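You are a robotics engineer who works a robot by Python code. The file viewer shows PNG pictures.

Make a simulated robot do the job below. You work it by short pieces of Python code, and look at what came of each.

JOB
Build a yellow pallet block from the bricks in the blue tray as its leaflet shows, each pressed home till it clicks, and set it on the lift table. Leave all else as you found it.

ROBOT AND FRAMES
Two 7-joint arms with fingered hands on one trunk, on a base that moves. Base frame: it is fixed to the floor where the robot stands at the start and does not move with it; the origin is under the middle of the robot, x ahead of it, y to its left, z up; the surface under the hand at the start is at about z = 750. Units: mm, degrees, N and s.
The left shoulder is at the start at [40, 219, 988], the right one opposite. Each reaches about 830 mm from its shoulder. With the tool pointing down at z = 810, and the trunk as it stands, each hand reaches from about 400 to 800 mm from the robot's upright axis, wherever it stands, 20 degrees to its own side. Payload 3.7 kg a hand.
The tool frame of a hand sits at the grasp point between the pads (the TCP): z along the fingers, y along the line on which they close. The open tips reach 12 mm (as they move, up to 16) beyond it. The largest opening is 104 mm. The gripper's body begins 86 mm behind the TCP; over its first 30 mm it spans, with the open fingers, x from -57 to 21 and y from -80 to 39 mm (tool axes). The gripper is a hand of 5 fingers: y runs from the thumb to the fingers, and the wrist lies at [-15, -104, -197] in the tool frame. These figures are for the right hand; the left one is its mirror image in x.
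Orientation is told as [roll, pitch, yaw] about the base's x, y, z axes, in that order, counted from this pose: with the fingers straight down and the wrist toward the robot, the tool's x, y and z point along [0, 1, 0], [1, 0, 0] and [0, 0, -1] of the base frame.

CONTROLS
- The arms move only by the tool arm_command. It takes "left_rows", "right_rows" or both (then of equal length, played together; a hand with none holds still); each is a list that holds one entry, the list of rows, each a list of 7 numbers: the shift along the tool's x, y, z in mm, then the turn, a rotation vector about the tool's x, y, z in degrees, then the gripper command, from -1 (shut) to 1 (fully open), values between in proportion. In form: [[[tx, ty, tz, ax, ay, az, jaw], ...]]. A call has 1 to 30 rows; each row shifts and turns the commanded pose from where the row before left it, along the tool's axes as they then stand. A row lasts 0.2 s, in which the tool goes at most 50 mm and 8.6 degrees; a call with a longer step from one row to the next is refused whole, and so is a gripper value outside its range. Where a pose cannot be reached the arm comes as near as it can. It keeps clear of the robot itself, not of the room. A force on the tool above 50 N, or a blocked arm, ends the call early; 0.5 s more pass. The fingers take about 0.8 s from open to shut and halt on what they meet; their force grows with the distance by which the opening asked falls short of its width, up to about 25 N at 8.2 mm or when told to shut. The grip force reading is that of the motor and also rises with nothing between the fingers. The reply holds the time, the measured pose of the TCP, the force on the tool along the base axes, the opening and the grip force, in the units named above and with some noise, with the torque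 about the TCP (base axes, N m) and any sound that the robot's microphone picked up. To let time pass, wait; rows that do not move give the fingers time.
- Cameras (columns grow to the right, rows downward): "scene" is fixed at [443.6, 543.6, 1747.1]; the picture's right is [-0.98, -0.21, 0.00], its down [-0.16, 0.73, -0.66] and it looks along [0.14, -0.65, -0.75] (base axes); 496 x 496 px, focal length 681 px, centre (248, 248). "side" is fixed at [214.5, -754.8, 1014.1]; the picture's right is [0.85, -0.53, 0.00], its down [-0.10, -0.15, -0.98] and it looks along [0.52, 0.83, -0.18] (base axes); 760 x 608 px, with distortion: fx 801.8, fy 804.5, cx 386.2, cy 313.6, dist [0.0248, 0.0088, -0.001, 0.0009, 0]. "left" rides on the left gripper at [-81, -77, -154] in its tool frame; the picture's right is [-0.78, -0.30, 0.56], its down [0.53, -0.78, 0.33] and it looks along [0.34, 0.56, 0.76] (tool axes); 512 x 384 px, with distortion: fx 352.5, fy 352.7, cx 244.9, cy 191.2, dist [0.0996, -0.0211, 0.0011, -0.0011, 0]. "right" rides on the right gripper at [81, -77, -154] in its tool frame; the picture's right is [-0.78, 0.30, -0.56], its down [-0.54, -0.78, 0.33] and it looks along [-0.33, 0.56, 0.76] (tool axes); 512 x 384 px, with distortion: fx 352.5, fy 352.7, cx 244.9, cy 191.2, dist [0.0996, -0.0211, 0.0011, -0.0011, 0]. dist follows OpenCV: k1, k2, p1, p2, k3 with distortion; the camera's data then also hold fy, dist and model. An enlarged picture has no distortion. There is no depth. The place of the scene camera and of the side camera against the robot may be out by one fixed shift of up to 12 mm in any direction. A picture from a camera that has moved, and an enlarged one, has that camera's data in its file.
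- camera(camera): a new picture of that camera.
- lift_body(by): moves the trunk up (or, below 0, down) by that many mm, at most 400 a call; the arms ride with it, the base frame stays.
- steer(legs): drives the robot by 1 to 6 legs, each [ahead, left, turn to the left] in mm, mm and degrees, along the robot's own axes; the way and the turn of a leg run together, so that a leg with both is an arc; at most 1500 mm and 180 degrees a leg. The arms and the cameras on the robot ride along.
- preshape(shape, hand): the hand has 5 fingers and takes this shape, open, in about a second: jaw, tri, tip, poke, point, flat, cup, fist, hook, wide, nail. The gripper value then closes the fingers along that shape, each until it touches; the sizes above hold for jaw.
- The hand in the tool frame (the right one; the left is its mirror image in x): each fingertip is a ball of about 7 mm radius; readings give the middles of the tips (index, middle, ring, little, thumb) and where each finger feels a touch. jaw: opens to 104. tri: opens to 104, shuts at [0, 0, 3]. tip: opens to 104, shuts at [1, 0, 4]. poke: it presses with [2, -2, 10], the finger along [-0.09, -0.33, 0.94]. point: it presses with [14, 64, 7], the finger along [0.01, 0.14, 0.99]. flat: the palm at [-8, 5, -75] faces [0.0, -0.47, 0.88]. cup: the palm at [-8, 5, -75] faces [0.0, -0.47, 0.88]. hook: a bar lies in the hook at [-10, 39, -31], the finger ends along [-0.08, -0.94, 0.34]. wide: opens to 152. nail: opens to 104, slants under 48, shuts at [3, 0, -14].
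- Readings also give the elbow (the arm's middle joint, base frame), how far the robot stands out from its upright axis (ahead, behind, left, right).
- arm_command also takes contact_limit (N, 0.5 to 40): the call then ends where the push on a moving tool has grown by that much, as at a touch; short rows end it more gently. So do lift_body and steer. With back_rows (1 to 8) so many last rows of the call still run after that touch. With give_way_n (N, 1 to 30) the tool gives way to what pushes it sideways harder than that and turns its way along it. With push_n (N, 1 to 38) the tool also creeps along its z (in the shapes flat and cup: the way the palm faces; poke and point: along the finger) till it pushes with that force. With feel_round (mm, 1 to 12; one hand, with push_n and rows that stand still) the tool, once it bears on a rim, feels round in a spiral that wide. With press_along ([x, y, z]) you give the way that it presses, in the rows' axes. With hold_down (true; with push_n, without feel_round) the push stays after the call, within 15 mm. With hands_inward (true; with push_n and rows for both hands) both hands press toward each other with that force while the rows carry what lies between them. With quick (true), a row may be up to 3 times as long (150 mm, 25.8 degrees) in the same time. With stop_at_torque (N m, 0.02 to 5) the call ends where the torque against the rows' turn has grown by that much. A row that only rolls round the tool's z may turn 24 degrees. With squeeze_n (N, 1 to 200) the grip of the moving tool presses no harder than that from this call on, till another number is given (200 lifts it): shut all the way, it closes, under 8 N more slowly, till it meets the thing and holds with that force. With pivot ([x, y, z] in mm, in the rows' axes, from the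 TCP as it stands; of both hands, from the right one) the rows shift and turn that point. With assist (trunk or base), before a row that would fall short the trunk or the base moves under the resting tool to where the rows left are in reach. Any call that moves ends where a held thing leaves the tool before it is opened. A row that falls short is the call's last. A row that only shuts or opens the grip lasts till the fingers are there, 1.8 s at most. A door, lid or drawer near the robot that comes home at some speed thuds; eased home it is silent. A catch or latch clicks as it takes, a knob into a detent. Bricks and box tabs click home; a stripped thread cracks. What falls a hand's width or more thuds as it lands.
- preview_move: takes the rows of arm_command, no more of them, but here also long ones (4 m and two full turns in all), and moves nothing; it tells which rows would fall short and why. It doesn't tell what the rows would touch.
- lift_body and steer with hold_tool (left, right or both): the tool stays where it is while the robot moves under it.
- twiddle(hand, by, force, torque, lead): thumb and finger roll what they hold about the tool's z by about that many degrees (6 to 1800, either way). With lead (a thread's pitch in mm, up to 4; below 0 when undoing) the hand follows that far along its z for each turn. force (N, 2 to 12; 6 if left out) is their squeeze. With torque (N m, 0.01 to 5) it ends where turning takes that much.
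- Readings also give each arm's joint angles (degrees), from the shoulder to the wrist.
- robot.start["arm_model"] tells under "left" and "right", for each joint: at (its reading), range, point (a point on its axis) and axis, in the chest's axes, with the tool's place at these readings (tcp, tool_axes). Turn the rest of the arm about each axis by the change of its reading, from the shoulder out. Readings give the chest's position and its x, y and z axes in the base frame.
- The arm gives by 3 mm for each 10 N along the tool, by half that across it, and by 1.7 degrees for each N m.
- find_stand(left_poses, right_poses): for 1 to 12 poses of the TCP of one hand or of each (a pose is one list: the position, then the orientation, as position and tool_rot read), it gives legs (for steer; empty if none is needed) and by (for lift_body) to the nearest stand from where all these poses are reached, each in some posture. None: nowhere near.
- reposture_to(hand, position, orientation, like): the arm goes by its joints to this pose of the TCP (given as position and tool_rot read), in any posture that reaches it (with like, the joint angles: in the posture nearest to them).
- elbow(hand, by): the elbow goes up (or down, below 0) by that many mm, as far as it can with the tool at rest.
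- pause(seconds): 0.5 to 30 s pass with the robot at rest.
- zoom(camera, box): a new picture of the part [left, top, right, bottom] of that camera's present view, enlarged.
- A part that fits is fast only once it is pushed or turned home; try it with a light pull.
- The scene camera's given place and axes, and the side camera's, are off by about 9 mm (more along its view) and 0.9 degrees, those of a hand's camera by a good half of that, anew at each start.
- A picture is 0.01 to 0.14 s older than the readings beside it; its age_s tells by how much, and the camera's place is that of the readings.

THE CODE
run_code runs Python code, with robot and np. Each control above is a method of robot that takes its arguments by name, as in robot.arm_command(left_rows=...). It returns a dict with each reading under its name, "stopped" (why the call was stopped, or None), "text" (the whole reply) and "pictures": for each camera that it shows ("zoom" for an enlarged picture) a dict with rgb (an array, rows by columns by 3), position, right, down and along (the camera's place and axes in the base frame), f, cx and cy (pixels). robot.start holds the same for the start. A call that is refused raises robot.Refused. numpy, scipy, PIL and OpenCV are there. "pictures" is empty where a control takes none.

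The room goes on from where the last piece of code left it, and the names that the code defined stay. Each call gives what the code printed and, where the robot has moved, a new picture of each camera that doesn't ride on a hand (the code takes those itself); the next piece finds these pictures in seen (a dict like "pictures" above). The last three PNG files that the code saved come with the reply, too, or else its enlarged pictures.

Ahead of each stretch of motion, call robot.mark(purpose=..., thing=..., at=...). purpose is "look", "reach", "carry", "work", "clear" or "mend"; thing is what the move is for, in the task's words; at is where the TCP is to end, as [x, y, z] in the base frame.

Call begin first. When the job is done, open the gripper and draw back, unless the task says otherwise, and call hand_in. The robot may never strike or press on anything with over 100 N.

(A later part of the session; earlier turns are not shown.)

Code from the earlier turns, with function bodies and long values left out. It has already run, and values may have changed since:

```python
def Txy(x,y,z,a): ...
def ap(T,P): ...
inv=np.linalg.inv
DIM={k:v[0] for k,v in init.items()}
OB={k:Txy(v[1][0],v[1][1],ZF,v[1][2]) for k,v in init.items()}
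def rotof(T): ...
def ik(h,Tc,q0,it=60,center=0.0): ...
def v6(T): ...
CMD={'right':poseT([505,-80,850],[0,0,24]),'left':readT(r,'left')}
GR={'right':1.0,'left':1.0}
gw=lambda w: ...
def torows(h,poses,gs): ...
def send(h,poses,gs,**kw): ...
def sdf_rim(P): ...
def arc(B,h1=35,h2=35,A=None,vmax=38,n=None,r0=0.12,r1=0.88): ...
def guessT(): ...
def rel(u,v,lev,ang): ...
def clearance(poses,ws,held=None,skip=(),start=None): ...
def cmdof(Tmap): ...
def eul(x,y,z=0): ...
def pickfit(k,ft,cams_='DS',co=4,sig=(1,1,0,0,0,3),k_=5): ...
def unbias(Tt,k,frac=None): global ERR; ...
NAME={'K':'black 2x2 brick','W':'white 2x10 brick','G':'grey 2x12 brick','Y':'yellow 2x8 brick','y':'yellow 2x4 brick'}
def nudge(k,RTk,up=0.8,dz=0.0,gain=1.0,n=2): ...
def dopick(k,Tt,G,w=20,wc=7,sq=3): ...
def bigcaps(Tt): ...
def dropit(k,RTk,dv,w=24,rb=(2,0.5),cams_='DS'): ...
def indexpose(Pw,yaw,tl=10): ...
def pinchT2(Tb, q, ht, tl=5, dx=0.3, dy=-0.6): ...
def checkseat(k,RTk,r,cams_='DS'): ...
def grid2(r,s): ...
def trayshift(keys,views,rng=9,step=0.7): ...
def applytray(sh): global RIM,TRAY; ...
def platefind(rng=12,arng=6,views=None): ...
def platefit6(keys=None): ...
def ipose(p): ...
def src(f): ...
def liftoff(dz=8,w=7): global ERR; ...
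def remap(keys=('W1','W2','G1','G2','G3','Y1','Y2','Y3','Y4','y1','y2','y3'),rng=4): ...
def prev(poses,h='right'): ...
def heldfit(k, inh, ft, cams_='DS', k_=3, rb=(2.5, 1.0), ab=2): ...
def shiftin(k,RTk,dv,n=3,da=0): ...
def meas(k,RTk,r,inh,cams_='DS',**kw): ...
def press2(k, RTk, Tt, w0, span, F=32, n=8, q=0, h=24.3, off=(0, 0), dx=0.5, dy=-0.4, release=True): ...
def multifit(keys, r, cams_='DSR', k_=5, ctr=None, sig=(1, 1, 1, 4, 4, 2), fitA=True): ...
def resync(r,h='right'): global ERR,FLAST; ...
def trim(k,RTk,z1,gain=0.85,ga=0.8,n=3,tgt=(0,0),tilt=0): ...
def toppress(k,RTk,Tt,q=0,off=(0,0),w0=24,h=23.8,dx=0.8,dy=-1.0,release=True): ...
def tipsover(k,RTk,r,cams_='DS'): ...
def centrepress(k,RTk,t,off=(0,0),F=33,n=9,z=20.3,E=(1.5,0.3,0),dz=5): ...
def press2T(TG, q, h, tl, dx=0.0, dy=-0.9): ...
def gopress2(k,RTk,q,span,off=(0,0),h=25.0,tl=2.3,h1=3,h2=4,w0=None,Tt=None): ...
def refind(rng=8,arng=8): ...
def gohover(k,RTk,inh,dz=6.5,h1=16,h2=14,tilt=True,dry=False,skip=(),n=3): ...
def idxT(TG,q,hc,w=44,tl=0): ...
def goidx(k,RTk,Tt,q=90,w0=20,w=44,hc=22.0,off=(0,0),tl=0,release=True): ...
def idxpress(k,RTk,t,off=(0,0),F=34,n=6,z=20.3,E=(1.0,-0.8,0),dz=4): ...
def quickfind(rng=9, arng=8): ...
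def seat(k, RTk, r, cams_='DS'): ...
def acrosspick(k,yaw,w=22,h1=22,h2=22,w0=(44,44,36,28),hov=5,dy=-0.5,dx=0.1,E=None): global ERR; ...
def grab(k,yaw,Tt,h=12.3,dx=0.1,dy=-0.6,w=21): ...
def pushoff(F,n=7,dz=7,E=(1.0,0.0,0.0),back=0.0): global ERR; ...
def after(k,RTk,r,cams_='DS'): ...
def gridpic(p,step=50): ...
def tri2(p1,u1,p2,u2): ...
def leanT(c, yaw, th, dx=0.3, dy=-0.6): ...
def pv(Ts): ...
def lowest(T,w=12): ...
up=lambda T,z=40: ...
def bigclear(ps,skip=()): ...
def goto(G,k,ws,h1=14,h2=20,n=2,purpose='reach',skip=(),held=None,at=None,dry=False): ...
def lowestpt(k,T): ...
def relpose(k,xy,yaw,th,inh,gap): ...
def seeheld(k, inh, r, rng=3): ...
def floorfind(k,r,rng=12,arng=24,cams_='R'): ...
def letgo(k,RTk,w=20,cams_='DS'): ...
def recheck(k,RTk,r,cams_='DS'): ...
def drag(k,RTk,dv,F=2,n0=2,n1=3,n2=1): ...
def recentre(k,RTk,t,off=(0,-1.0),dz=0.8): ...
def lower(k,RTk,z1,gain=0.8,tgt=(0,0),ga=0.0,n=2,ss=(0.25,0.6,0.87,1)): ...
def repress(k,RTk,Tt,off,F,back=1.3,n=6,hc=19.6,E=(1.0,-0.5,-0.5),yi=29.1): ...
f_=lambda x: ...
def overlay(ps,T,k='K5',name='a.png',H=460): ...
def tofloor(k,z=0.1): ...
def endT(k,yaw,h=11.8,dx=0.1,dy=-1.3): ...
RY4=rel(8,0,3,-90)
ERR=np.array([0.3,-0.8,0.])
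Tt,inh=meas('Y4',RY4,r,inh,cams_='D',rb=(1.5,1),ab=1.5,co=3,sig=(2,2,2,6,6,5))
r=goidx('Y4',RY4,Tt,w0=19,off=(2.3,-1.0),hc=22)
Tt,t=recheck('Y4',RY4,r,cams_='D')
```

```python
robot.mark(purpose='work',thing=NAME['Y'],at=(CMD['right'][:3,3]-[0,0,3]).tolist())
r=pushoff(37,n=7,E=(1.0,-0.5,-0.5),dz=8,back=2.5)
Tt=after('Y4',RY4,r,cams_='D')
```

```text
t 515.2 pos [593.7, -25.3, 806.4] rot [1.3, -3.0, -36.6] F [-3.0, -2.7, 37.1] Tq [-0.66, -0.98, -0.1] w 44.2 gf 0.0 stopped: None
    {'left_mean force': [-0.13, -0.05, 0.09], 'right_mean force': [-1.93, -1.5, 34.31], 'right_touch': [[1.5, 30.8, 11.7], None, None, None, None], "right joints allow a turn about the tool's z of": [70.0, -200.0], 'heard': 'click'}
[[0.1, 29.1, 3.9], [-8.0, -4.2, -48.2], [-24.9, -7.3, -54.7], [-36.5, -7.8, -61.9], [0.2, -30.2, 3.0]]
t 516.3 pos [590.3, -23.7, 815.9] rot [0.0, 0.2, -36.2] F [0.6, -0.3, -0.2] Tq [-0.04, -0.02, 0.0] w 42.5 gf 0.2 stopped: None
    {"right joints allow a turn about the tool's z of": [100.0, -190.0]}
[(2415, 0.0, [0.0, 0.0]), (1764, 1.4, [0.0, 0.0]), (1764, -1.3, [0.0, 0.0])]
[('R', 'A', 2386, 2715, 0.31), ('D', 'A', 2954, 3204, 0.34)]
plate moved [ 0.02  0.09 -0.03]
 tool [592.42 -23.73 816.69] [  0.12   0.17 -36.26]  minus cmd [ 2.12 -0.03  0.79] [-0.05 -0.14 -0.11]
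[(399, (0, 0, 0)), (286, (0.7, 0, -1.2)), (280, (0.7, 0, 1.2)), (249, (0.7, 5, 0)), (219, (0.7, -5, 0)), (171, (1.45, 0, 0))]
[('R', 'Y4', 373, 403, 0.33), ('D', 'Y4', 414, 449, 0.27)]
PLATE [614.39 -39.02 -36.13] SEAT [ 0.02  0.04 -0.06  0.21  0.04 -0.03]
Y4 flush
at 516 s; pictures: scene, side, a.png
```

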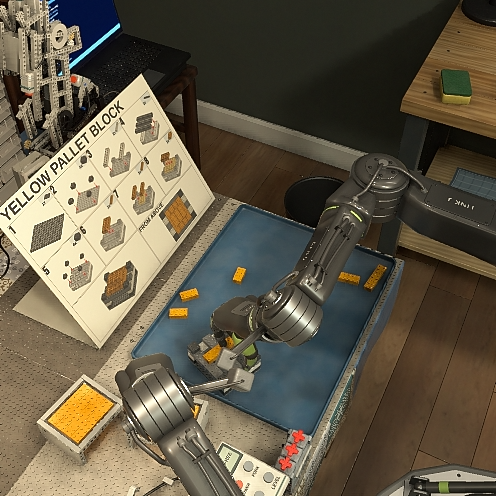

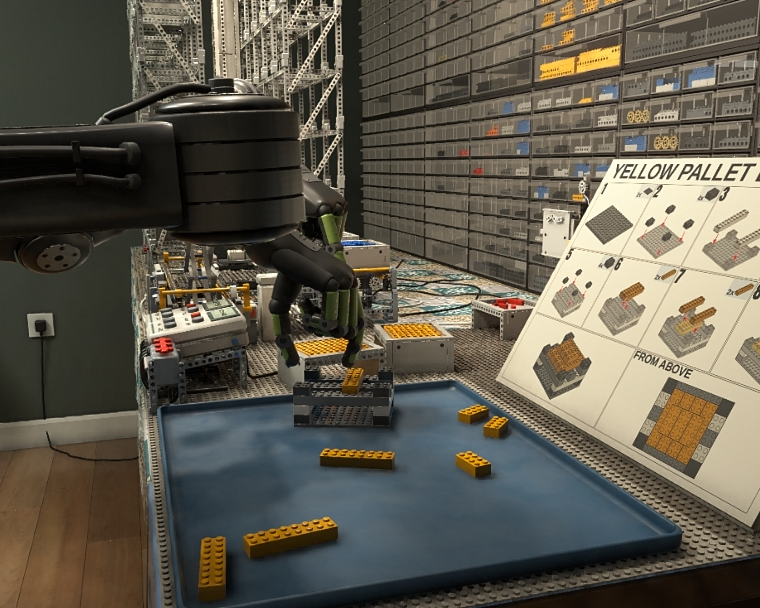

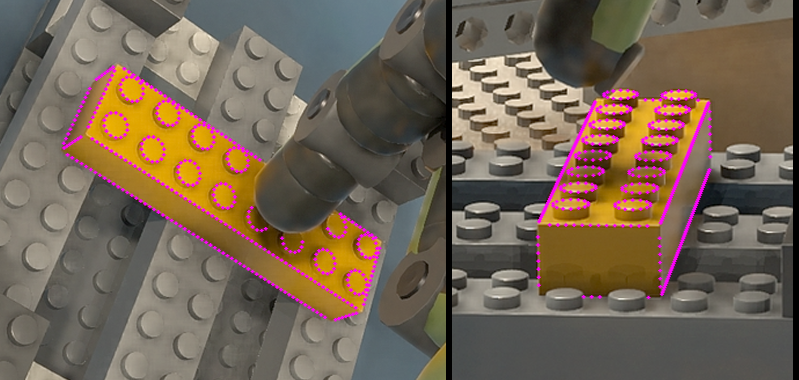

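```python
def endpick(k,yaw,h1=20,h2=25,w0=(44,50,60,70),hov=6,E=None,extra=15,dy=-1.3,dx=0.1,cams_='DS',dry=False):
    global ERR
    if E is not None: ERR=np.array(E,float)
    w=DIM[k][0]*8+extra;G=endT(k,yaw,h=12.2,dx=dx,dy=dy)
    ps=arc(cmdof(Txy(0,0,hov,0)@G),h1=h1,h2=h2);ws=(list(w0)+[w]*len(ps))[:len(ps)]
    print(len(ps),rotof(G),clearance(ps,ws),min(bigclear(ps)))
    t=robot.preview_move(right_rows=[torows('right',ps,[GR['right']]*len(ps))])['text'].split('\n')[0];print(t)
    if dry: return None,None
    assert t.startswith('every')
    robot.mark(purpose='reach',thing=NAME[k[0]],at=G[:3,3].tolist())
    r=send('right',ps+[ps[-1]]*2,[gw(x) for x in ws+[w,w]]);print(r['right_fingertips'])
    Tt=pickfit(k,r['right_fingertips'],cams_=cams_,k_=3 if DIM[k][0]>4 else 4,co=5);return r,unbias(Tt,k)
def endgrab(k,yaw,Tt,h=12.0,dx=0.1,dy=-1.3,extra=15):
    L=DIM[k][0]*8;G=endT(k,yaw,h=h,dx=dx,dy=dy);r=dopick(k,Tt,G,w=L+extra,wc=L-14,sq=3)
    Tt,inh=heldfit(k,inv(guessT())@OB[k],r['right_fingertips'],ab=2,k_=3 if DIM[k][0]>4 else 4);return r,Tt,inh
RY1=rel(-8,0,3,90)
r,Tt=endpick('Y1',-41,h1=16,h2=40,E=(0.5,-0.5,-1.0))
```

```text
8 [  0.     0.   -40.62] [(6.9, 'Y4'), (10.9, 'Y4'), (14.4, 'Y4'), (15.5, 'K7'), (30.0, 'K5'), (27.3, 'Y1'), (16.9, 'Y1'), (6.6, 'Y1')] (41, 'Y1')
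every row is in reach
t 518.7 pos [556.5, -170.7, 775.6] rot [0.1, -0.2, -40.5] F [0.0, -0.5, 1.0] Tq [0.0, 0.01, -0.01] w 76.9 gf 0.1 stopped: None
    {'left_mean force': [-0.38, 0.14, 0.01], 'right_mean force': [0.02, 0.21, -0.34], "right joints allow a turn about the tool's z of": [80.0, -250.0]}
[[0.5, 45.8, 3.7], [-8.0, -4.2, -48.2], [-24.9, -7.3, -54.7], [-36.5, -7.8, -61.9], [-0.2, -47.3, 3.3]]
[('R', 'Y1', 408, 453, 0.25), ('D', 'Y1', 405, 428, 0.28), ('S', 'Y1', 270, 432, 0.24)]
Y1 moved [0.16 0.11 0.   0.   0.   0.01]
 tool [ 557.76 -170.23  774.57] [  0.16  -0.11 -40.72]  minus cmd [ 3.4  -3.04  1.98] [ 0.16 -0.11 -0.1 ]
tips in brick [[50.8, 0.2, 17.6], [-42.3, -0.3, 17.8]] TCP over floor 21.18
at 519 s; pictures: scene, side, a.png
```

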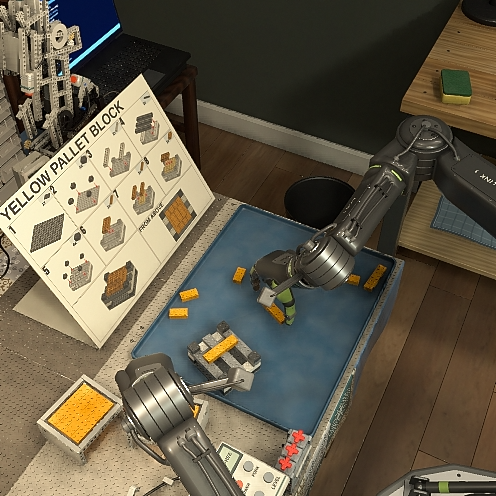

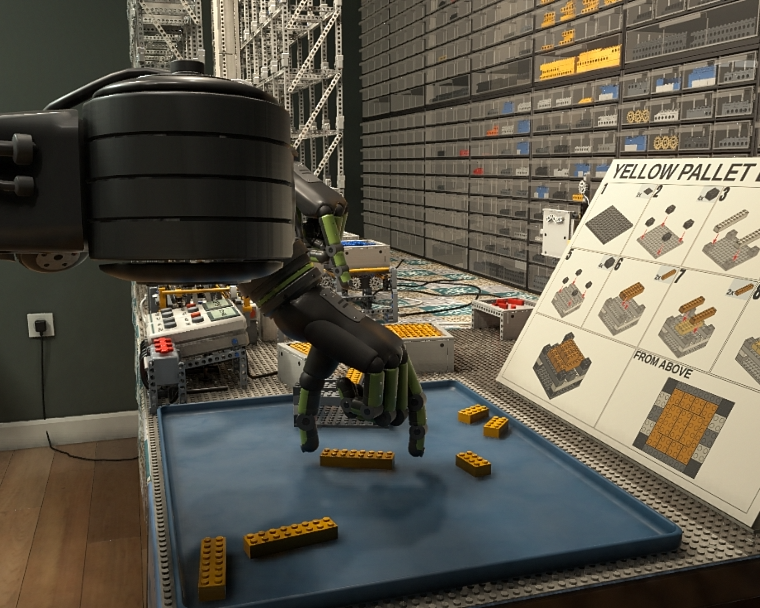

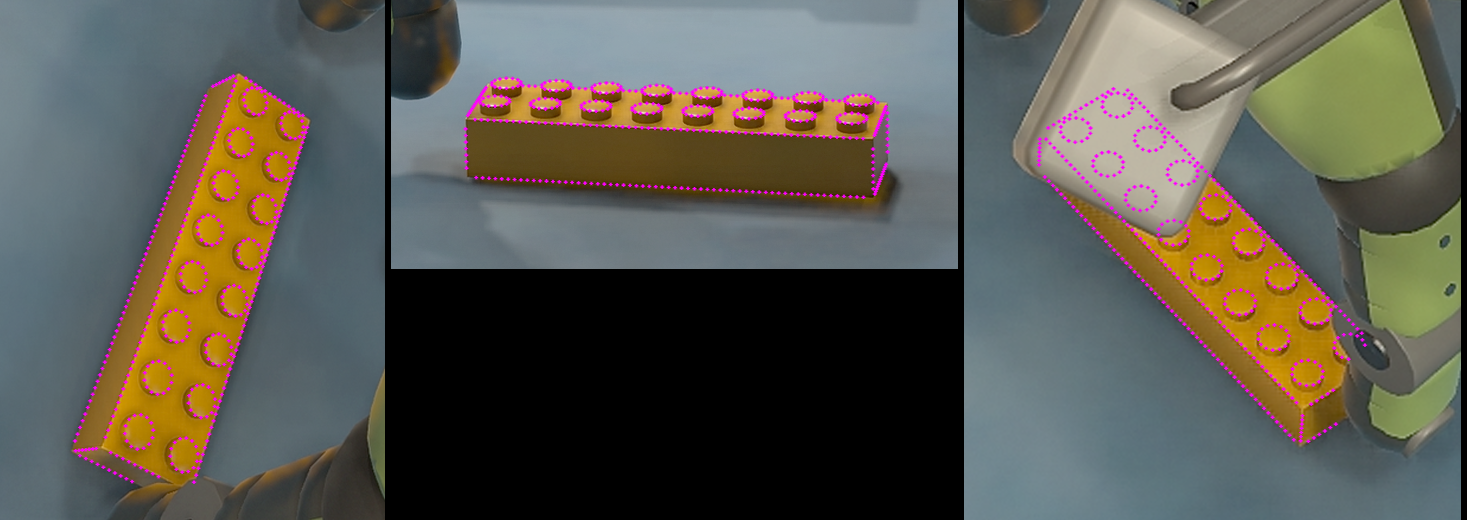

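```python
r,Tt,inh=endgrab('Y1',-41,Tt,h=12.0)
WH=62;ERR=np.array([-0.5,-1.0,0.3])
RH=RY1@Txy(0,4,0,0);print(v6(RH))
ps=gohover('Y1',RH,inh,dz=6.5,h1=62,h2=34,tilt=False,dry=True)
```

```text
t 520.3 pos [553.3, -167.4, 765.1] rot [-0.3, 0.0, -40.6] F [0.6, -0.4, 2.1] Tq [-0.07, -0.05, -0.07] w 60.1 gf 2.5 stopped: None
    {'left_mean force': [0.01, -0.24, 0.41], 'right_mean force': [0.51, -0.88, 2.02], 'right_touch': [[0.8, 37.0, 7.7], None, None, None, [1.3, -34.2, 4.5]], "right joints allow a turn about the tool's z of": [80.0, -250.0]}
[[0.1, 38.1, 4.3], [-8.7, -3.3, -51.1], [-24.9, -6.9, -57.9], [-36.1, -8.2, -63.8], [0.4, -38.0, 2.7]]
[('R', 'Y1', 384, 430, 0.19)]
in hand [ 0.11  1.   10.92  0.38  0.07 -0.22]  tips in brick [[37.1, -0.1, 6.9], [-39.1, 0.4, 8.0]]
[-12.   0.  32.   0.   0.  90.]
18 [ 0.    0.   53.65] [(38.1, 'y3'), (40.0, 'y3'), (45.3, 'y3'), (51.2, 'y3'), (58.6, 'y3'), (54.3, 'K7'), (41.4, 'K7'), (29.7, 'K7'), (22.5, 'K7'), (22.0, 'K7'), (23.1, 'K7'), (23.1, 'Y4'), (21.6, 'Y4'), (19.1, 'Y4'), (15.6, 'Y4'), (12.0, 'Y4'), (7.9, 'Y4'), (3.5, 'G1')]
every row is in reach
at 520 s; pictures: scene, side, a.png
```

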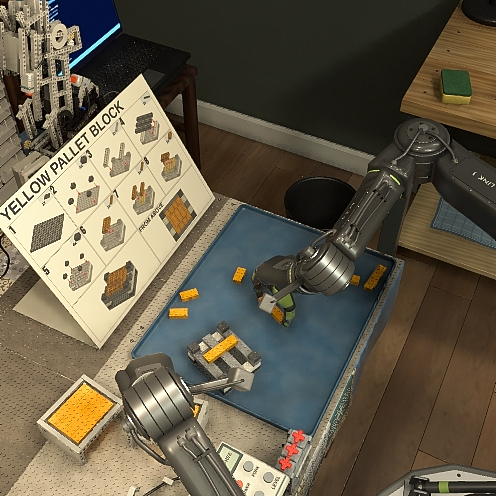

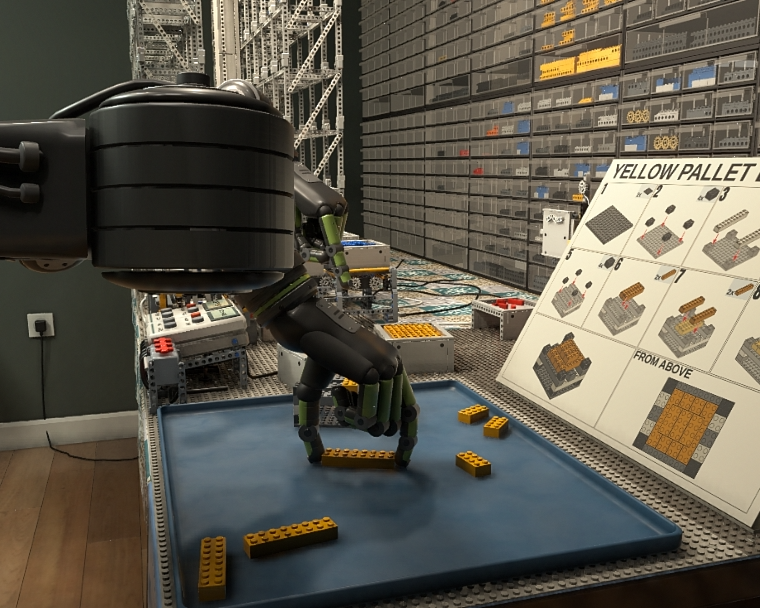

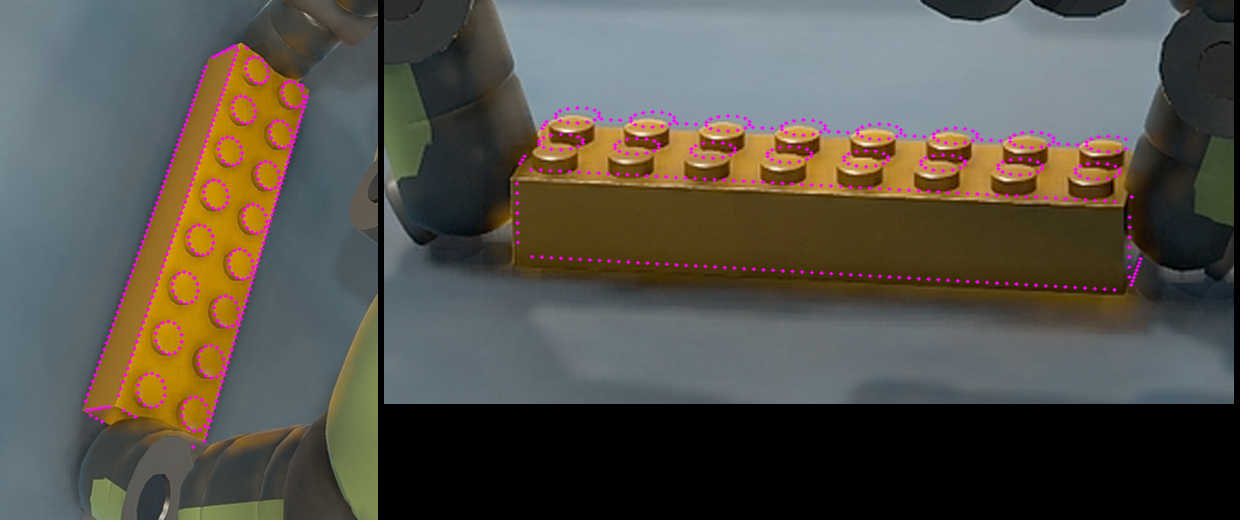

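```python
r=gohover('Y1',RH,inh,dz=7,h1=56,h2=32,tilt=False)
Tt,inh=meas('Y1',RY1,r,inh,rb=(2.5,1.5),ab=1.5,co=4.5,sig=(2,2,2,8,4,3))
```

```text
18 [ 0.    0.   53.65] [(38.1, 'y3'), (39.9, 'y3'), (44.8, 'y3'), (49.8, 'y3'), (56.9, 'y3'), (53.0, 'K7'), (39.3, 'K7'), (26.7, 'K7'), (18.7, 'K7'), (18.2, 'K7'), (19.6, 'K7'), (20.3, 'Y4'), (19.3, 'Y4'), (17.3, 'Y4'), (14.2, 'Y4'), (11.2, 'Y4'), (7.5, 'Y4'), (4.0, 'G1')]
every row is in reach
t 524.6 pos [607.7, -33.0, 804.7] rot [-0.2, -0.2, 53.4] F [0.1, -0.3, 0.3] Tq [0.01, -0.03, 0.0] w 59.9 gf 3.3 stopped: None
    {'left_mean force': [-0.23, -0.07, -0.51], 'right_mean force': [-0.07, 0.09, -0.02], 'right_touch': [[0.0, 31.7, 4.0], None, None, None, [1.3, -33.0, 3.6]], "right joints allow a turn about the tool's z of": [180.0, -90.0]}
[[0.1, 36.7, 3.2], [-8.1, -3.4, -52.4], [-25.6, -6.3, -59.7], [-36.2, -5.6, -66.0], [0.8, -38.1, 2.1]]
plate moved [ 0.02 -0.29 -0.  ]
 tool [607.91 -33.46 803.95] [-0.22 -0.22 53.39]  minus cmd [ 3.46 -1.96  1.01] [-0.22 -0.22 -0.26]
[('R', 'Y1', 394, 421, 0.21), ('D', 'Y1', 144, 152, 0.19), ('S', 'Y1', 372, 411, 0.29)]
in hand [ 0.24  0.8  11.56  0.06  0.29  0.19]  tips in brick [[35.9, 0.0, 8.4], [-38.9, 0.5, 9.4]]
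OFFSET [ 1.68  0.34  6.99  0.06 -0.2  -0.67]
at 525 s; pictures: scene, side, a.png
```

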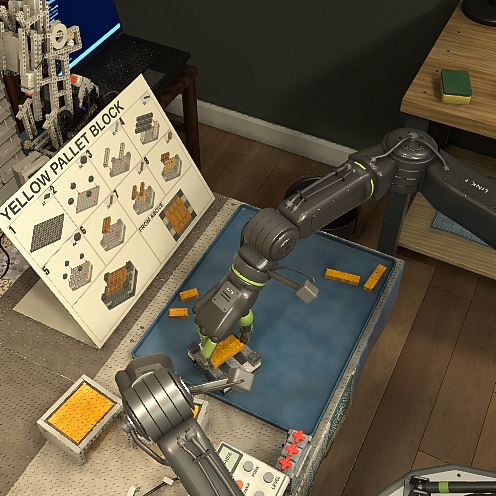

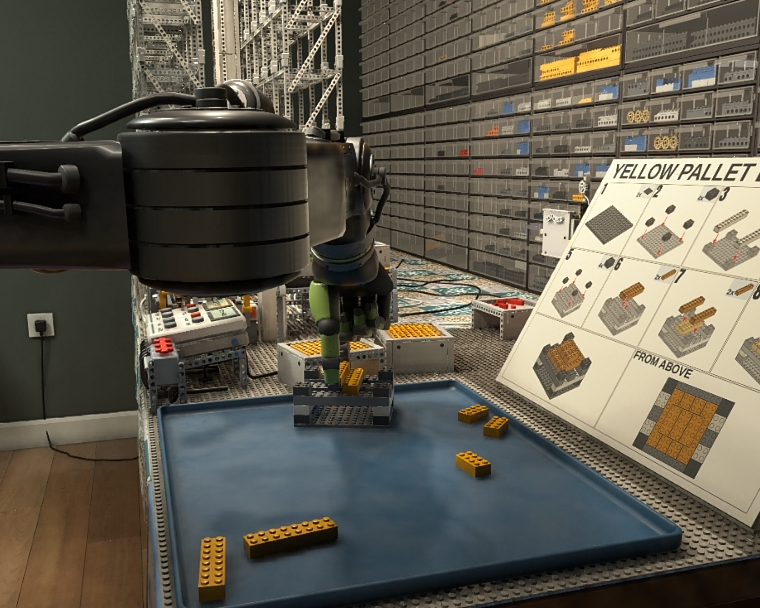

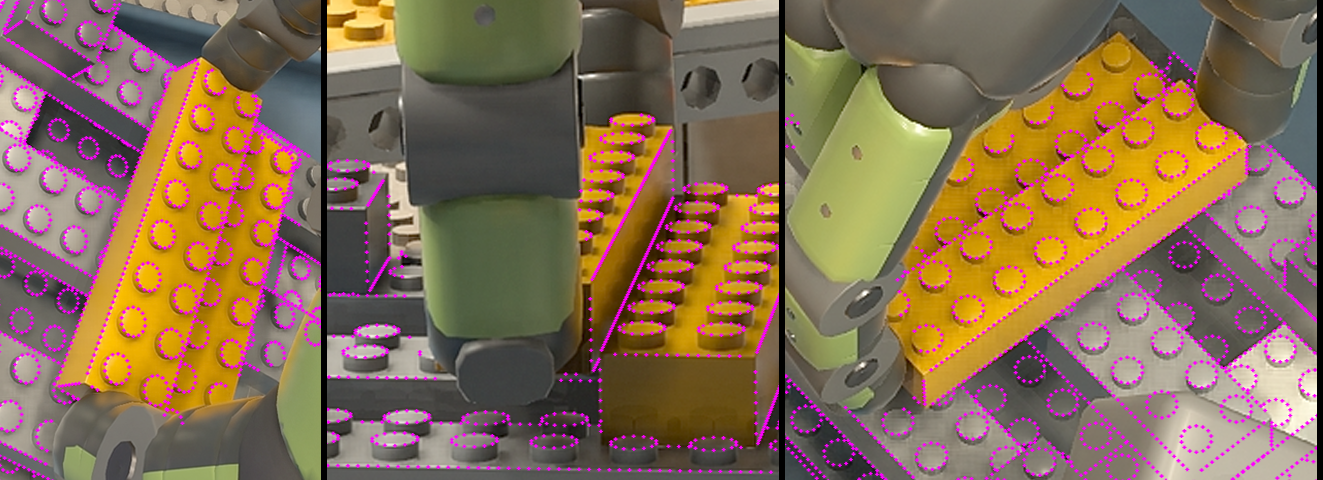

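```python
r=lower('Y1',RY1,2.4,gain=0.75,tgt=(0,0.5),ga=0.7)
Tt,inh=meas('Y1',RY1,r,inh,rb=(1.5,1),ab=1,co=3.5,sig=(2,2,2,6,3,3))
```

```text
t 525.9 pos [605.4, -34.7, 799.8] rot [-0.2, -0.1, 53.9] F [-0.2, -0.8, -0.5] Tq [-0.01, 0.0, 0.01] w 59.9 gf 2.9 stopped: None
    {'left_mean force': [-0.03, -0.41, -0.12], 'right_mean force': [0.34, -0.21, 0.22], 'right_touch': [[-0.5, 31.5, 3.8], None, None, None, [-0.5, -30.7, 2.9]], "right joints allow a turn about the tool's z of": [180.0, -100.0]}
plate moved [ 0.03 -0.01 -0.01]
 tool [606.67 -34.99 800.05] [-0.17 -0.21 53.88]  minus cmd [ 3.06 -2.54  1.69] [-0.17 -0.21 -0.23]
[('R', 'Y1', 408, 427, 0.2), ('D', 'Y1', 134, 140, 0.23), ('S', 'Y1', 378, 418, 0.25)]
in hand [-0.18  0.85 11.58 -0.03  0.09 -0.52]  tips in brick [[37.5, 0.1, 7.3], [-38.6, 0.3, 8.0]]
OFFSET [-0.22  0.06  3.11 -0.09 -0.26  0.55]
at 526 s; pictures: scene, side, a.png
```

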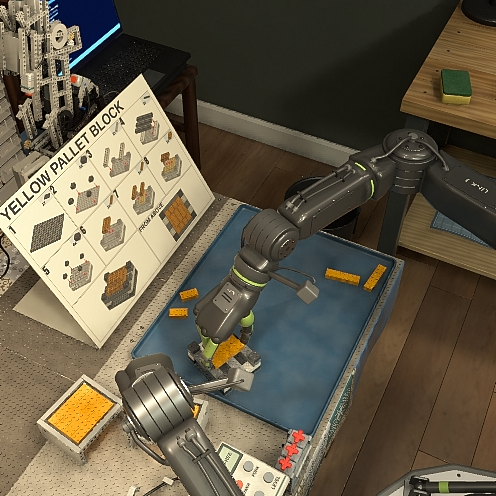

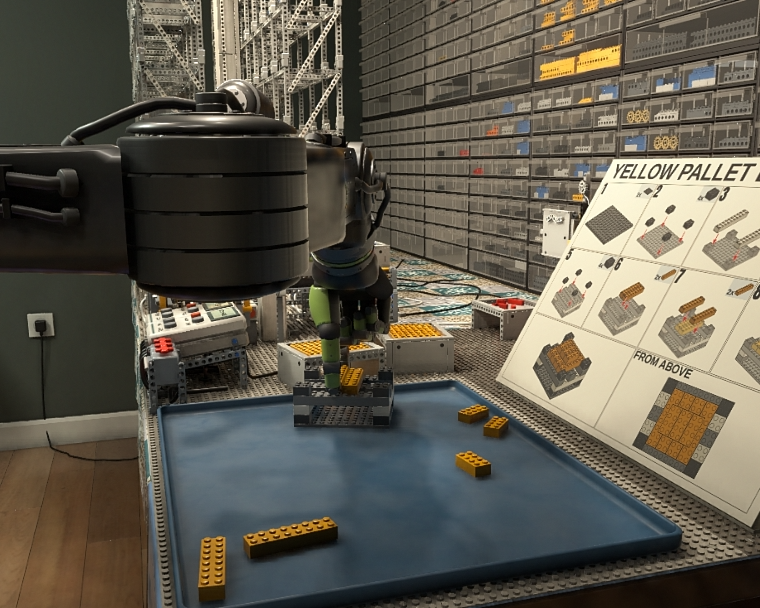

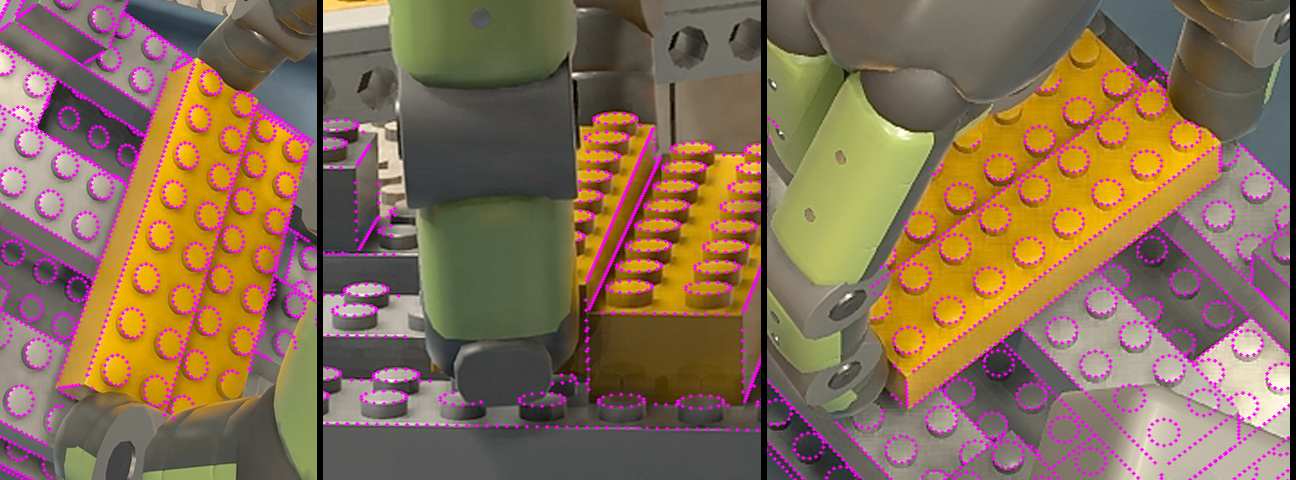

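```python
r=shiftin('Y1',RY1,(0.1,0.0,-1.9))
Tt,inh=meas('Y1',RY1,r,inh,rb=(1.5,1),ab=1,co=3,sig=(2,2,2,6,3,3))
```

```text
t 526.6 pos [605.6, -34.0, 798.7] rot [-0.1, 0.0, 53.9] F [-0.1, 0.5, 0.8] Tq [0.0, 0.02, -0.01] w 59.8 gf 3.3 stopped: None
    {'left_mean force': [0.29, -0.07, -0.2], 'right_mean force': [-0.27, 0.17, 0.07], 'right_touch': [[0.1, 32.4, 3.7], None, None, None, [0.2, -30.7, 3.0]], "right joints allow a turn about the tool's z of": [180.0, -100.0]}
plate moved [-0.17 -0.3   0.54]
 tool [606.34 -35.   798.24] [-0.17 -0.24 53.89]  minus cmd [ 2.68 -2.63  1.79] [-0.17 -0.24 -0.23]
[('R', 'Y1', 408, 427, 0.18), ('D', 'Y1', 129, 140, 0.19), ('S', 'Y1', 369, 418, 0.28)]
in hand [-0.39  0.9  11.45  0.11 -0.3  -0.55]  tips in brick [[37.4, 0.2, 7.2], [-38.7, 0.5, 7.8]]
OFFSET [ 0.01 -0.06  1.42 -0.47 -0.14  0.04]
at 527 s; pictures: scene, side, a.png
```

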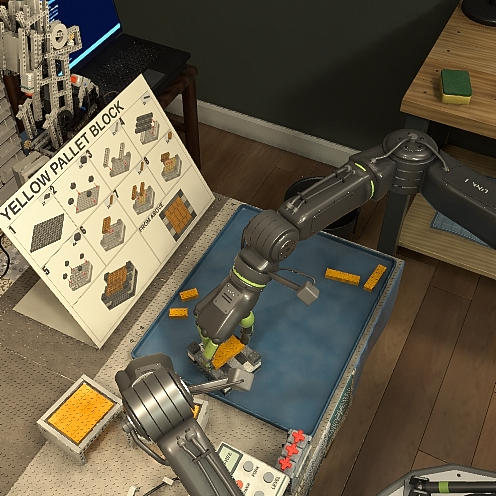

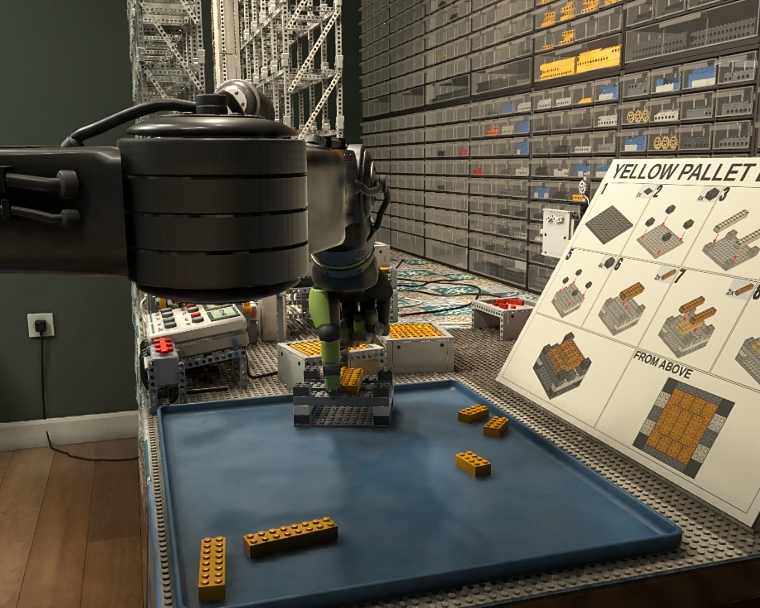

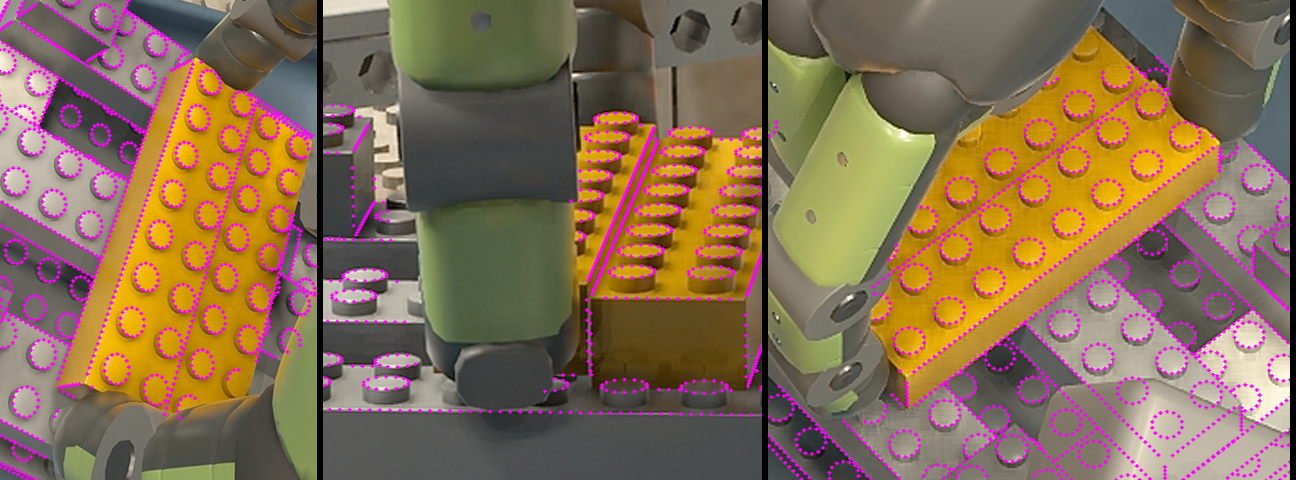

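```python
r=goidx('Y1',RY1,Tt,q=0,w0=71,off=(-1.0,-2.0),hc=22.5)
Tt,t=recheck('Y1',RY1,r)
```

```text
t 527.9 pos [605.7, -34.5, 798.7] rot [-0.1, 0.0, 53.9] F [-0.1, 0.3, 0.2] Tq [0.0, 0.0, 0.0] w 69.5 gf 0.0 stopped: None
    {'left_mean force': [0.06, -0.04, -0.26], 'right_mean force': [0.09, 0.29, 0.13], "right joints allow a turn about the tool's z of": [180.0, -100.0]}
t 529.8 pos [591.2, -57.8, 811.4] rot [0.3, 0.3, 54.4] F [-0.7, 0.3, 0.1] Tq [-0.01, -0.01, -0.02] w 40.5 gf 0.0 stopped: None
    {"right joints allow a turn about the tool's z of": [190.0, -110.0]}
[[1.0, 23.4, 3.2], [-9.2, -4.0, -48.0], [-25.1, -7.2, -56.0], [-36.1, -7.8, -63.0], [-0.5, -26.1, 2.0]]
plate moved [-0.01 -0.24  0.08]
 tool [591.41 -59.28 811.38] [ 0.16  0.17 54.38]  minus cmd [ 2.85 -1.74  1.38] [-0.02 -0.09 -0.24]
[('R', 'Y1', 364, 390, 0.21), ('D', 'Y1', 127, 133, 0.25), ('S', 'Y1', 373, 420, 0.22)]
in hand [ 1.49 29.21 24.47 -0.32 -0.54 -0.09]  tips in brick [[-5.7, -0.7, 21.3], [-55.2, -2.1, 22.8]]
BRICK [ 0.02 -0.08  1.42 -0.39 -0.16  0.  ] TIPS [[-5.7, -0.6, 22.7], [-55.2, -2.0, 24.0]]
at 530 s; pictures: scene, side, a.png
```

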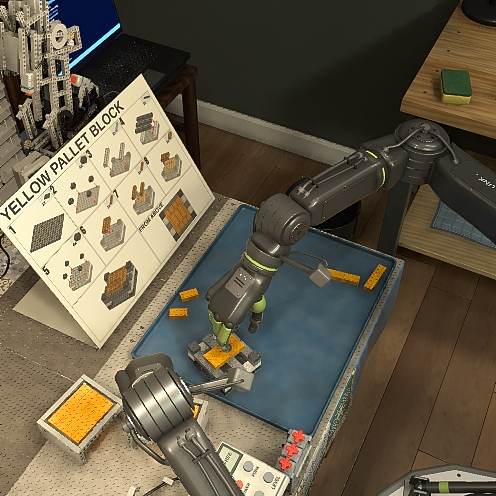

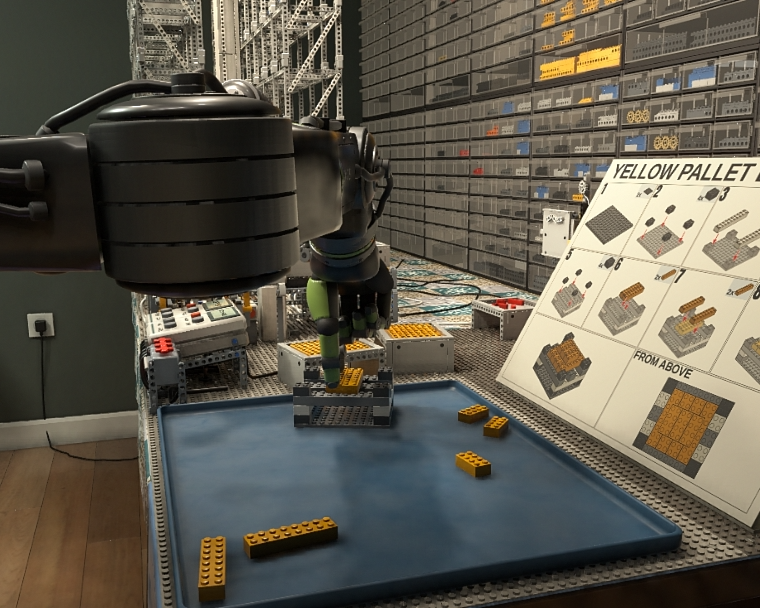

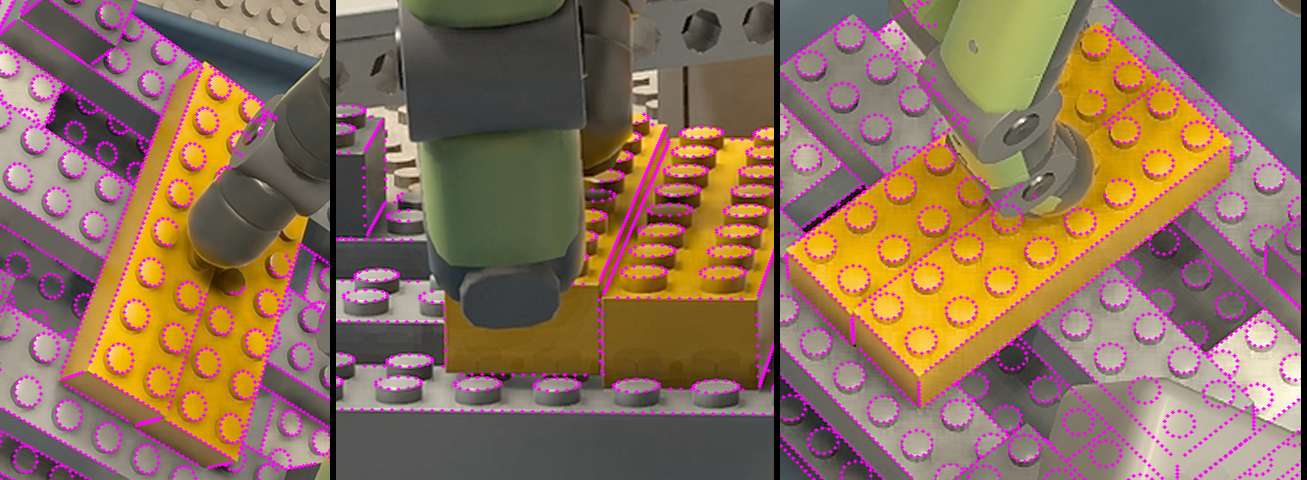

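```python
robot.mark(purpose='work',thing=NAME['Y'],at=(CMD['right'][:3,3]-[0,0,4]).tolist())
r=pushoff(37,n=7,E=(1.0,-0.5,-0.5),dz=8,back=2.0)
Tt=after('Y1',RY1,r)
```

```text
t 531.7 pos [591.8, -57.8, 805.2] rot [-0.3, -3.1, 54.4] F [-3.9, -1.9, 36.1] Tq [0.86, -0.48, 0.01] w 41.2 gf 0.1 stopped: None
    {'left_mean force': [-0.33, 0.07, 0.19], 'right_mean force': [-2.19, -1.89, 32.8], 'right_touch': [[3.2, 26.9, 12.3], None, None, None, None], "right joints allow a turn about the tool's z of": [200.0, -140.0], 'heard': 'click'}
[[0.6, 27.0, 3.7], [-9.0, -4.5, -47.3], [-25.3, -7.5, -54.6], [-36.0, -8.4, -61.9], [0.6, -29.4, 3.4]]
t 532.8 pos [588.1, -60.5, 813.6] rot [0.1, 0.2, 54.4] F [0.3, 0.2, 0.0] Tq [0.0, 0.02, 0.0] w 46.7 gf 0.1 stopped: None
    {"right joints allow a turn about the tool's z of": [200.0, -110.0]}
[(2546, 0.0, [5.0, 5.0]), (2498, -1.3, [5.0, 5.0]), (1888, 1.4, [5.0, 5.0])]
[('R', 'A', 2211, 2484, 0.31), ('D', 'A', 3085, 3298, 0.33), ('S', 'A', 2298, 3116, 0.29)]
plate moved [ 0.31  0.12 -0.68]
 tool [590.25 -61.11 813.95] [ 0.18  0.13 54.44]  minus cmd [ 2.15 -0.61  0.35] [ 0.   -0.13 -0.19]
[(479, (0, 0, 0)), (371, (0.7, 0, 1.2)), (358, (0.7, 0, -1.2)), (345, (0.7, -5, 0)), (274, (1.45, 0, 0)), (265, (0.7, 5, 0))]
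[('R', 'Y1', 368, 387, 0.23), ('D', 'Y1', 180, 189, 0.36), ('S', 'Y1', 388, 422, 0.27)]
PLATE [619.12 -34.71 -36.17] SEAT [ 0.01 -0.06 -0.02 -0.59 -0.06  0.03]
Y1 flush
at 533 s; pictures: scene, side, a.png
```

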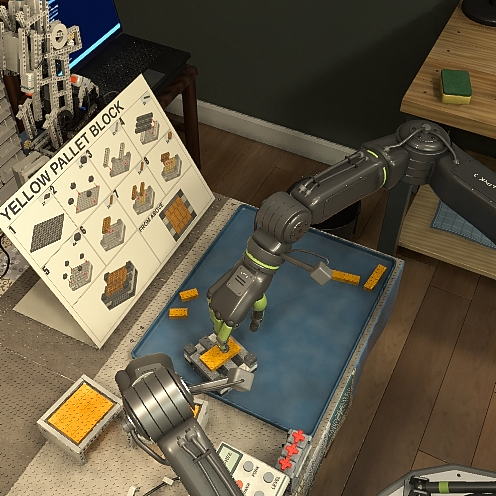

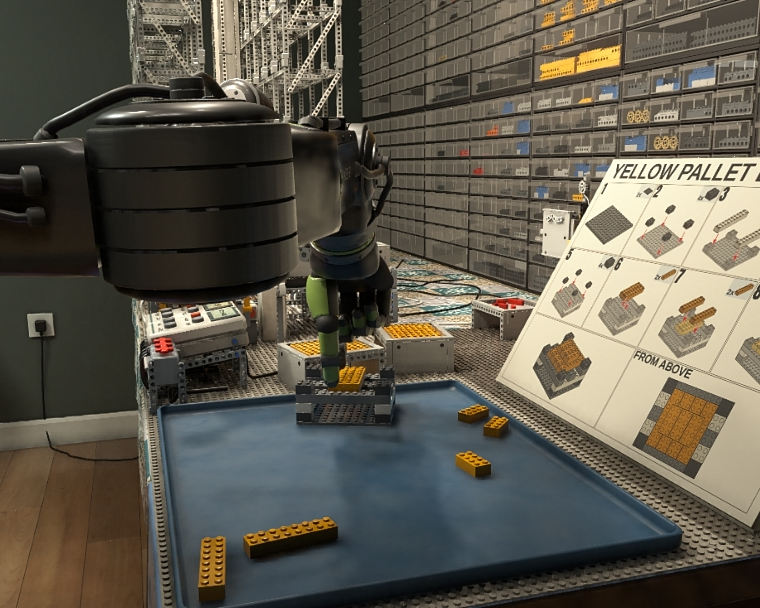

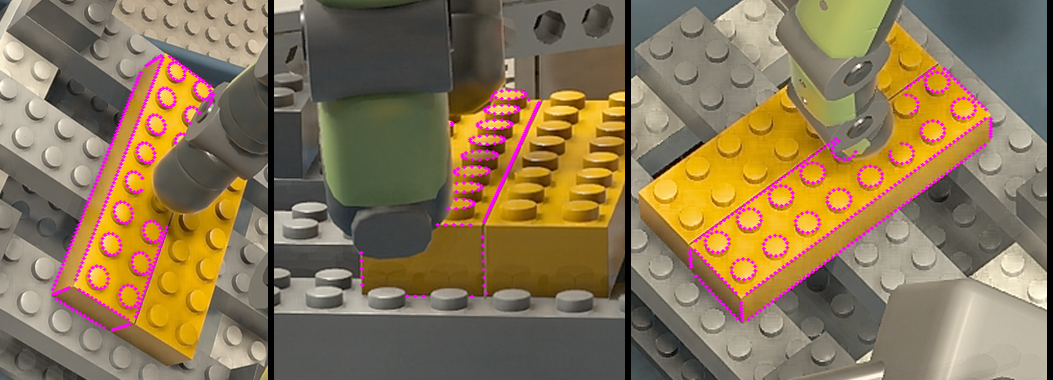

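```python
sh=remap(('Y2','Y3','y1','y2','y3'),rng=3)
print(sdf_rim(ap(OB['P'],np.array([[-48,40,1.],[48,40,1]]))))
print({k:v for k,v in r.items() if 'elbow' in k or 'joint' in k})
G=endT('Y3',69,h=12.2,dx=1.3)
ps=arc(cmdof(Txy(0,0,6,0)@G),h1=18,h2=45)
print(robot.preview_move(right_rows=[torows('right',ps,[GR['right']]*len(ps))])['text'])
_=endpick('Y3',69,h1=18,h2=45,dx=1.3,dry=True,E=(0.5,-0.5,0))
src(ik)
```

```text
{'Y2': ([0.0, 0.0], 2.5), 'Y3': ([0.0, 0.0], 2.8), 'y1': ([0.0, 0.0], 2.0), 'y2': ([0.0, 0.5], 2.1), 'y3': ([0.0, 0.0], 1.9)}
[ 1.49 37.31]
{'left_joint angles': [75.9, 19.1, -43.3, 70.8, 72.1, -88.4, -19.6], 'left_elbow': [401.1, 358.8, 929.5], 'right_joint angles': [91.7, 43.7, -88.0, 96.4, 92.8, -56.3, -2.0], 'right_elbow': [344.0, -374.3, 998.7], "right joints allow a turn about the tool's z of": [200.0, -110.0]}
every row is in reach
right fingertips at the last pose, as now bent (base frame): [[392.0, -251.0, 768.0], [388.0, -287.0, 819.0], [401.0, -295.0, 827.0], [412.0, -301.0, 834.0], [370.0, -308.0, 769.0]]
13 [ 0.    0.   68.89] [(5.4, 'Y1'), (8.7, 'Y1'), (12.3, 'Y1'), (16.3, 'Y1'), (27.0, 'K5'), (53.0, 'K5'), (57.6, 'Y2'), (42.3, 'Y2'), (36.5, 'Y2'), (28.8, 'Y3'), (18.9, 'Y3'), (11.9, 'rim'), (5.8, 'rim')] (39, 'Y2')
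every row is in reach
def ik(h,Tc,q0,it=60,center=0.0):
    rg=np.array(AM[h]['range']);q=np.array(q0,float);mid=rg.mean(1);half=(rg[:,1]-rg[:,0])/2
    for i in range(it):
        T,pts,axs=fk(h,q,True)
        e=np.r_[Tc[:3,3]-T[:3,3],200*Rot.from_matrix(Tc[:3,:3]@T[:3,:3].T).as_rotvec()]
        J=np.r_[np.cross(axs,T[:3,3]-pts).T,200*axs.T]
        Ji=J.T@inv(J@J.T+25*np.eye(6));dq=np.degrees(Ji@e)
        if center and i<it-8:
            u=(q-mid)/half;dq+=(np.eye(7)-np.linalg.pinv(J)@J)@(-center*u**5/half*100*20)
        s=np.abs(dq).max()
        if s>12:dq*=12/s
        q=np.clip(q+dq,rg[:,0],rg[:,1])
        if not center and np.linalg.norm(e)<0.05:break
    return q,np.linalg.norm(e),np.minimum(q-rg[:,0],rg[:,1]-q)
at 533 s; pictures: scene, side, 2814_zoom.png, 2815_zoom.png, 2816_zoom.png
```

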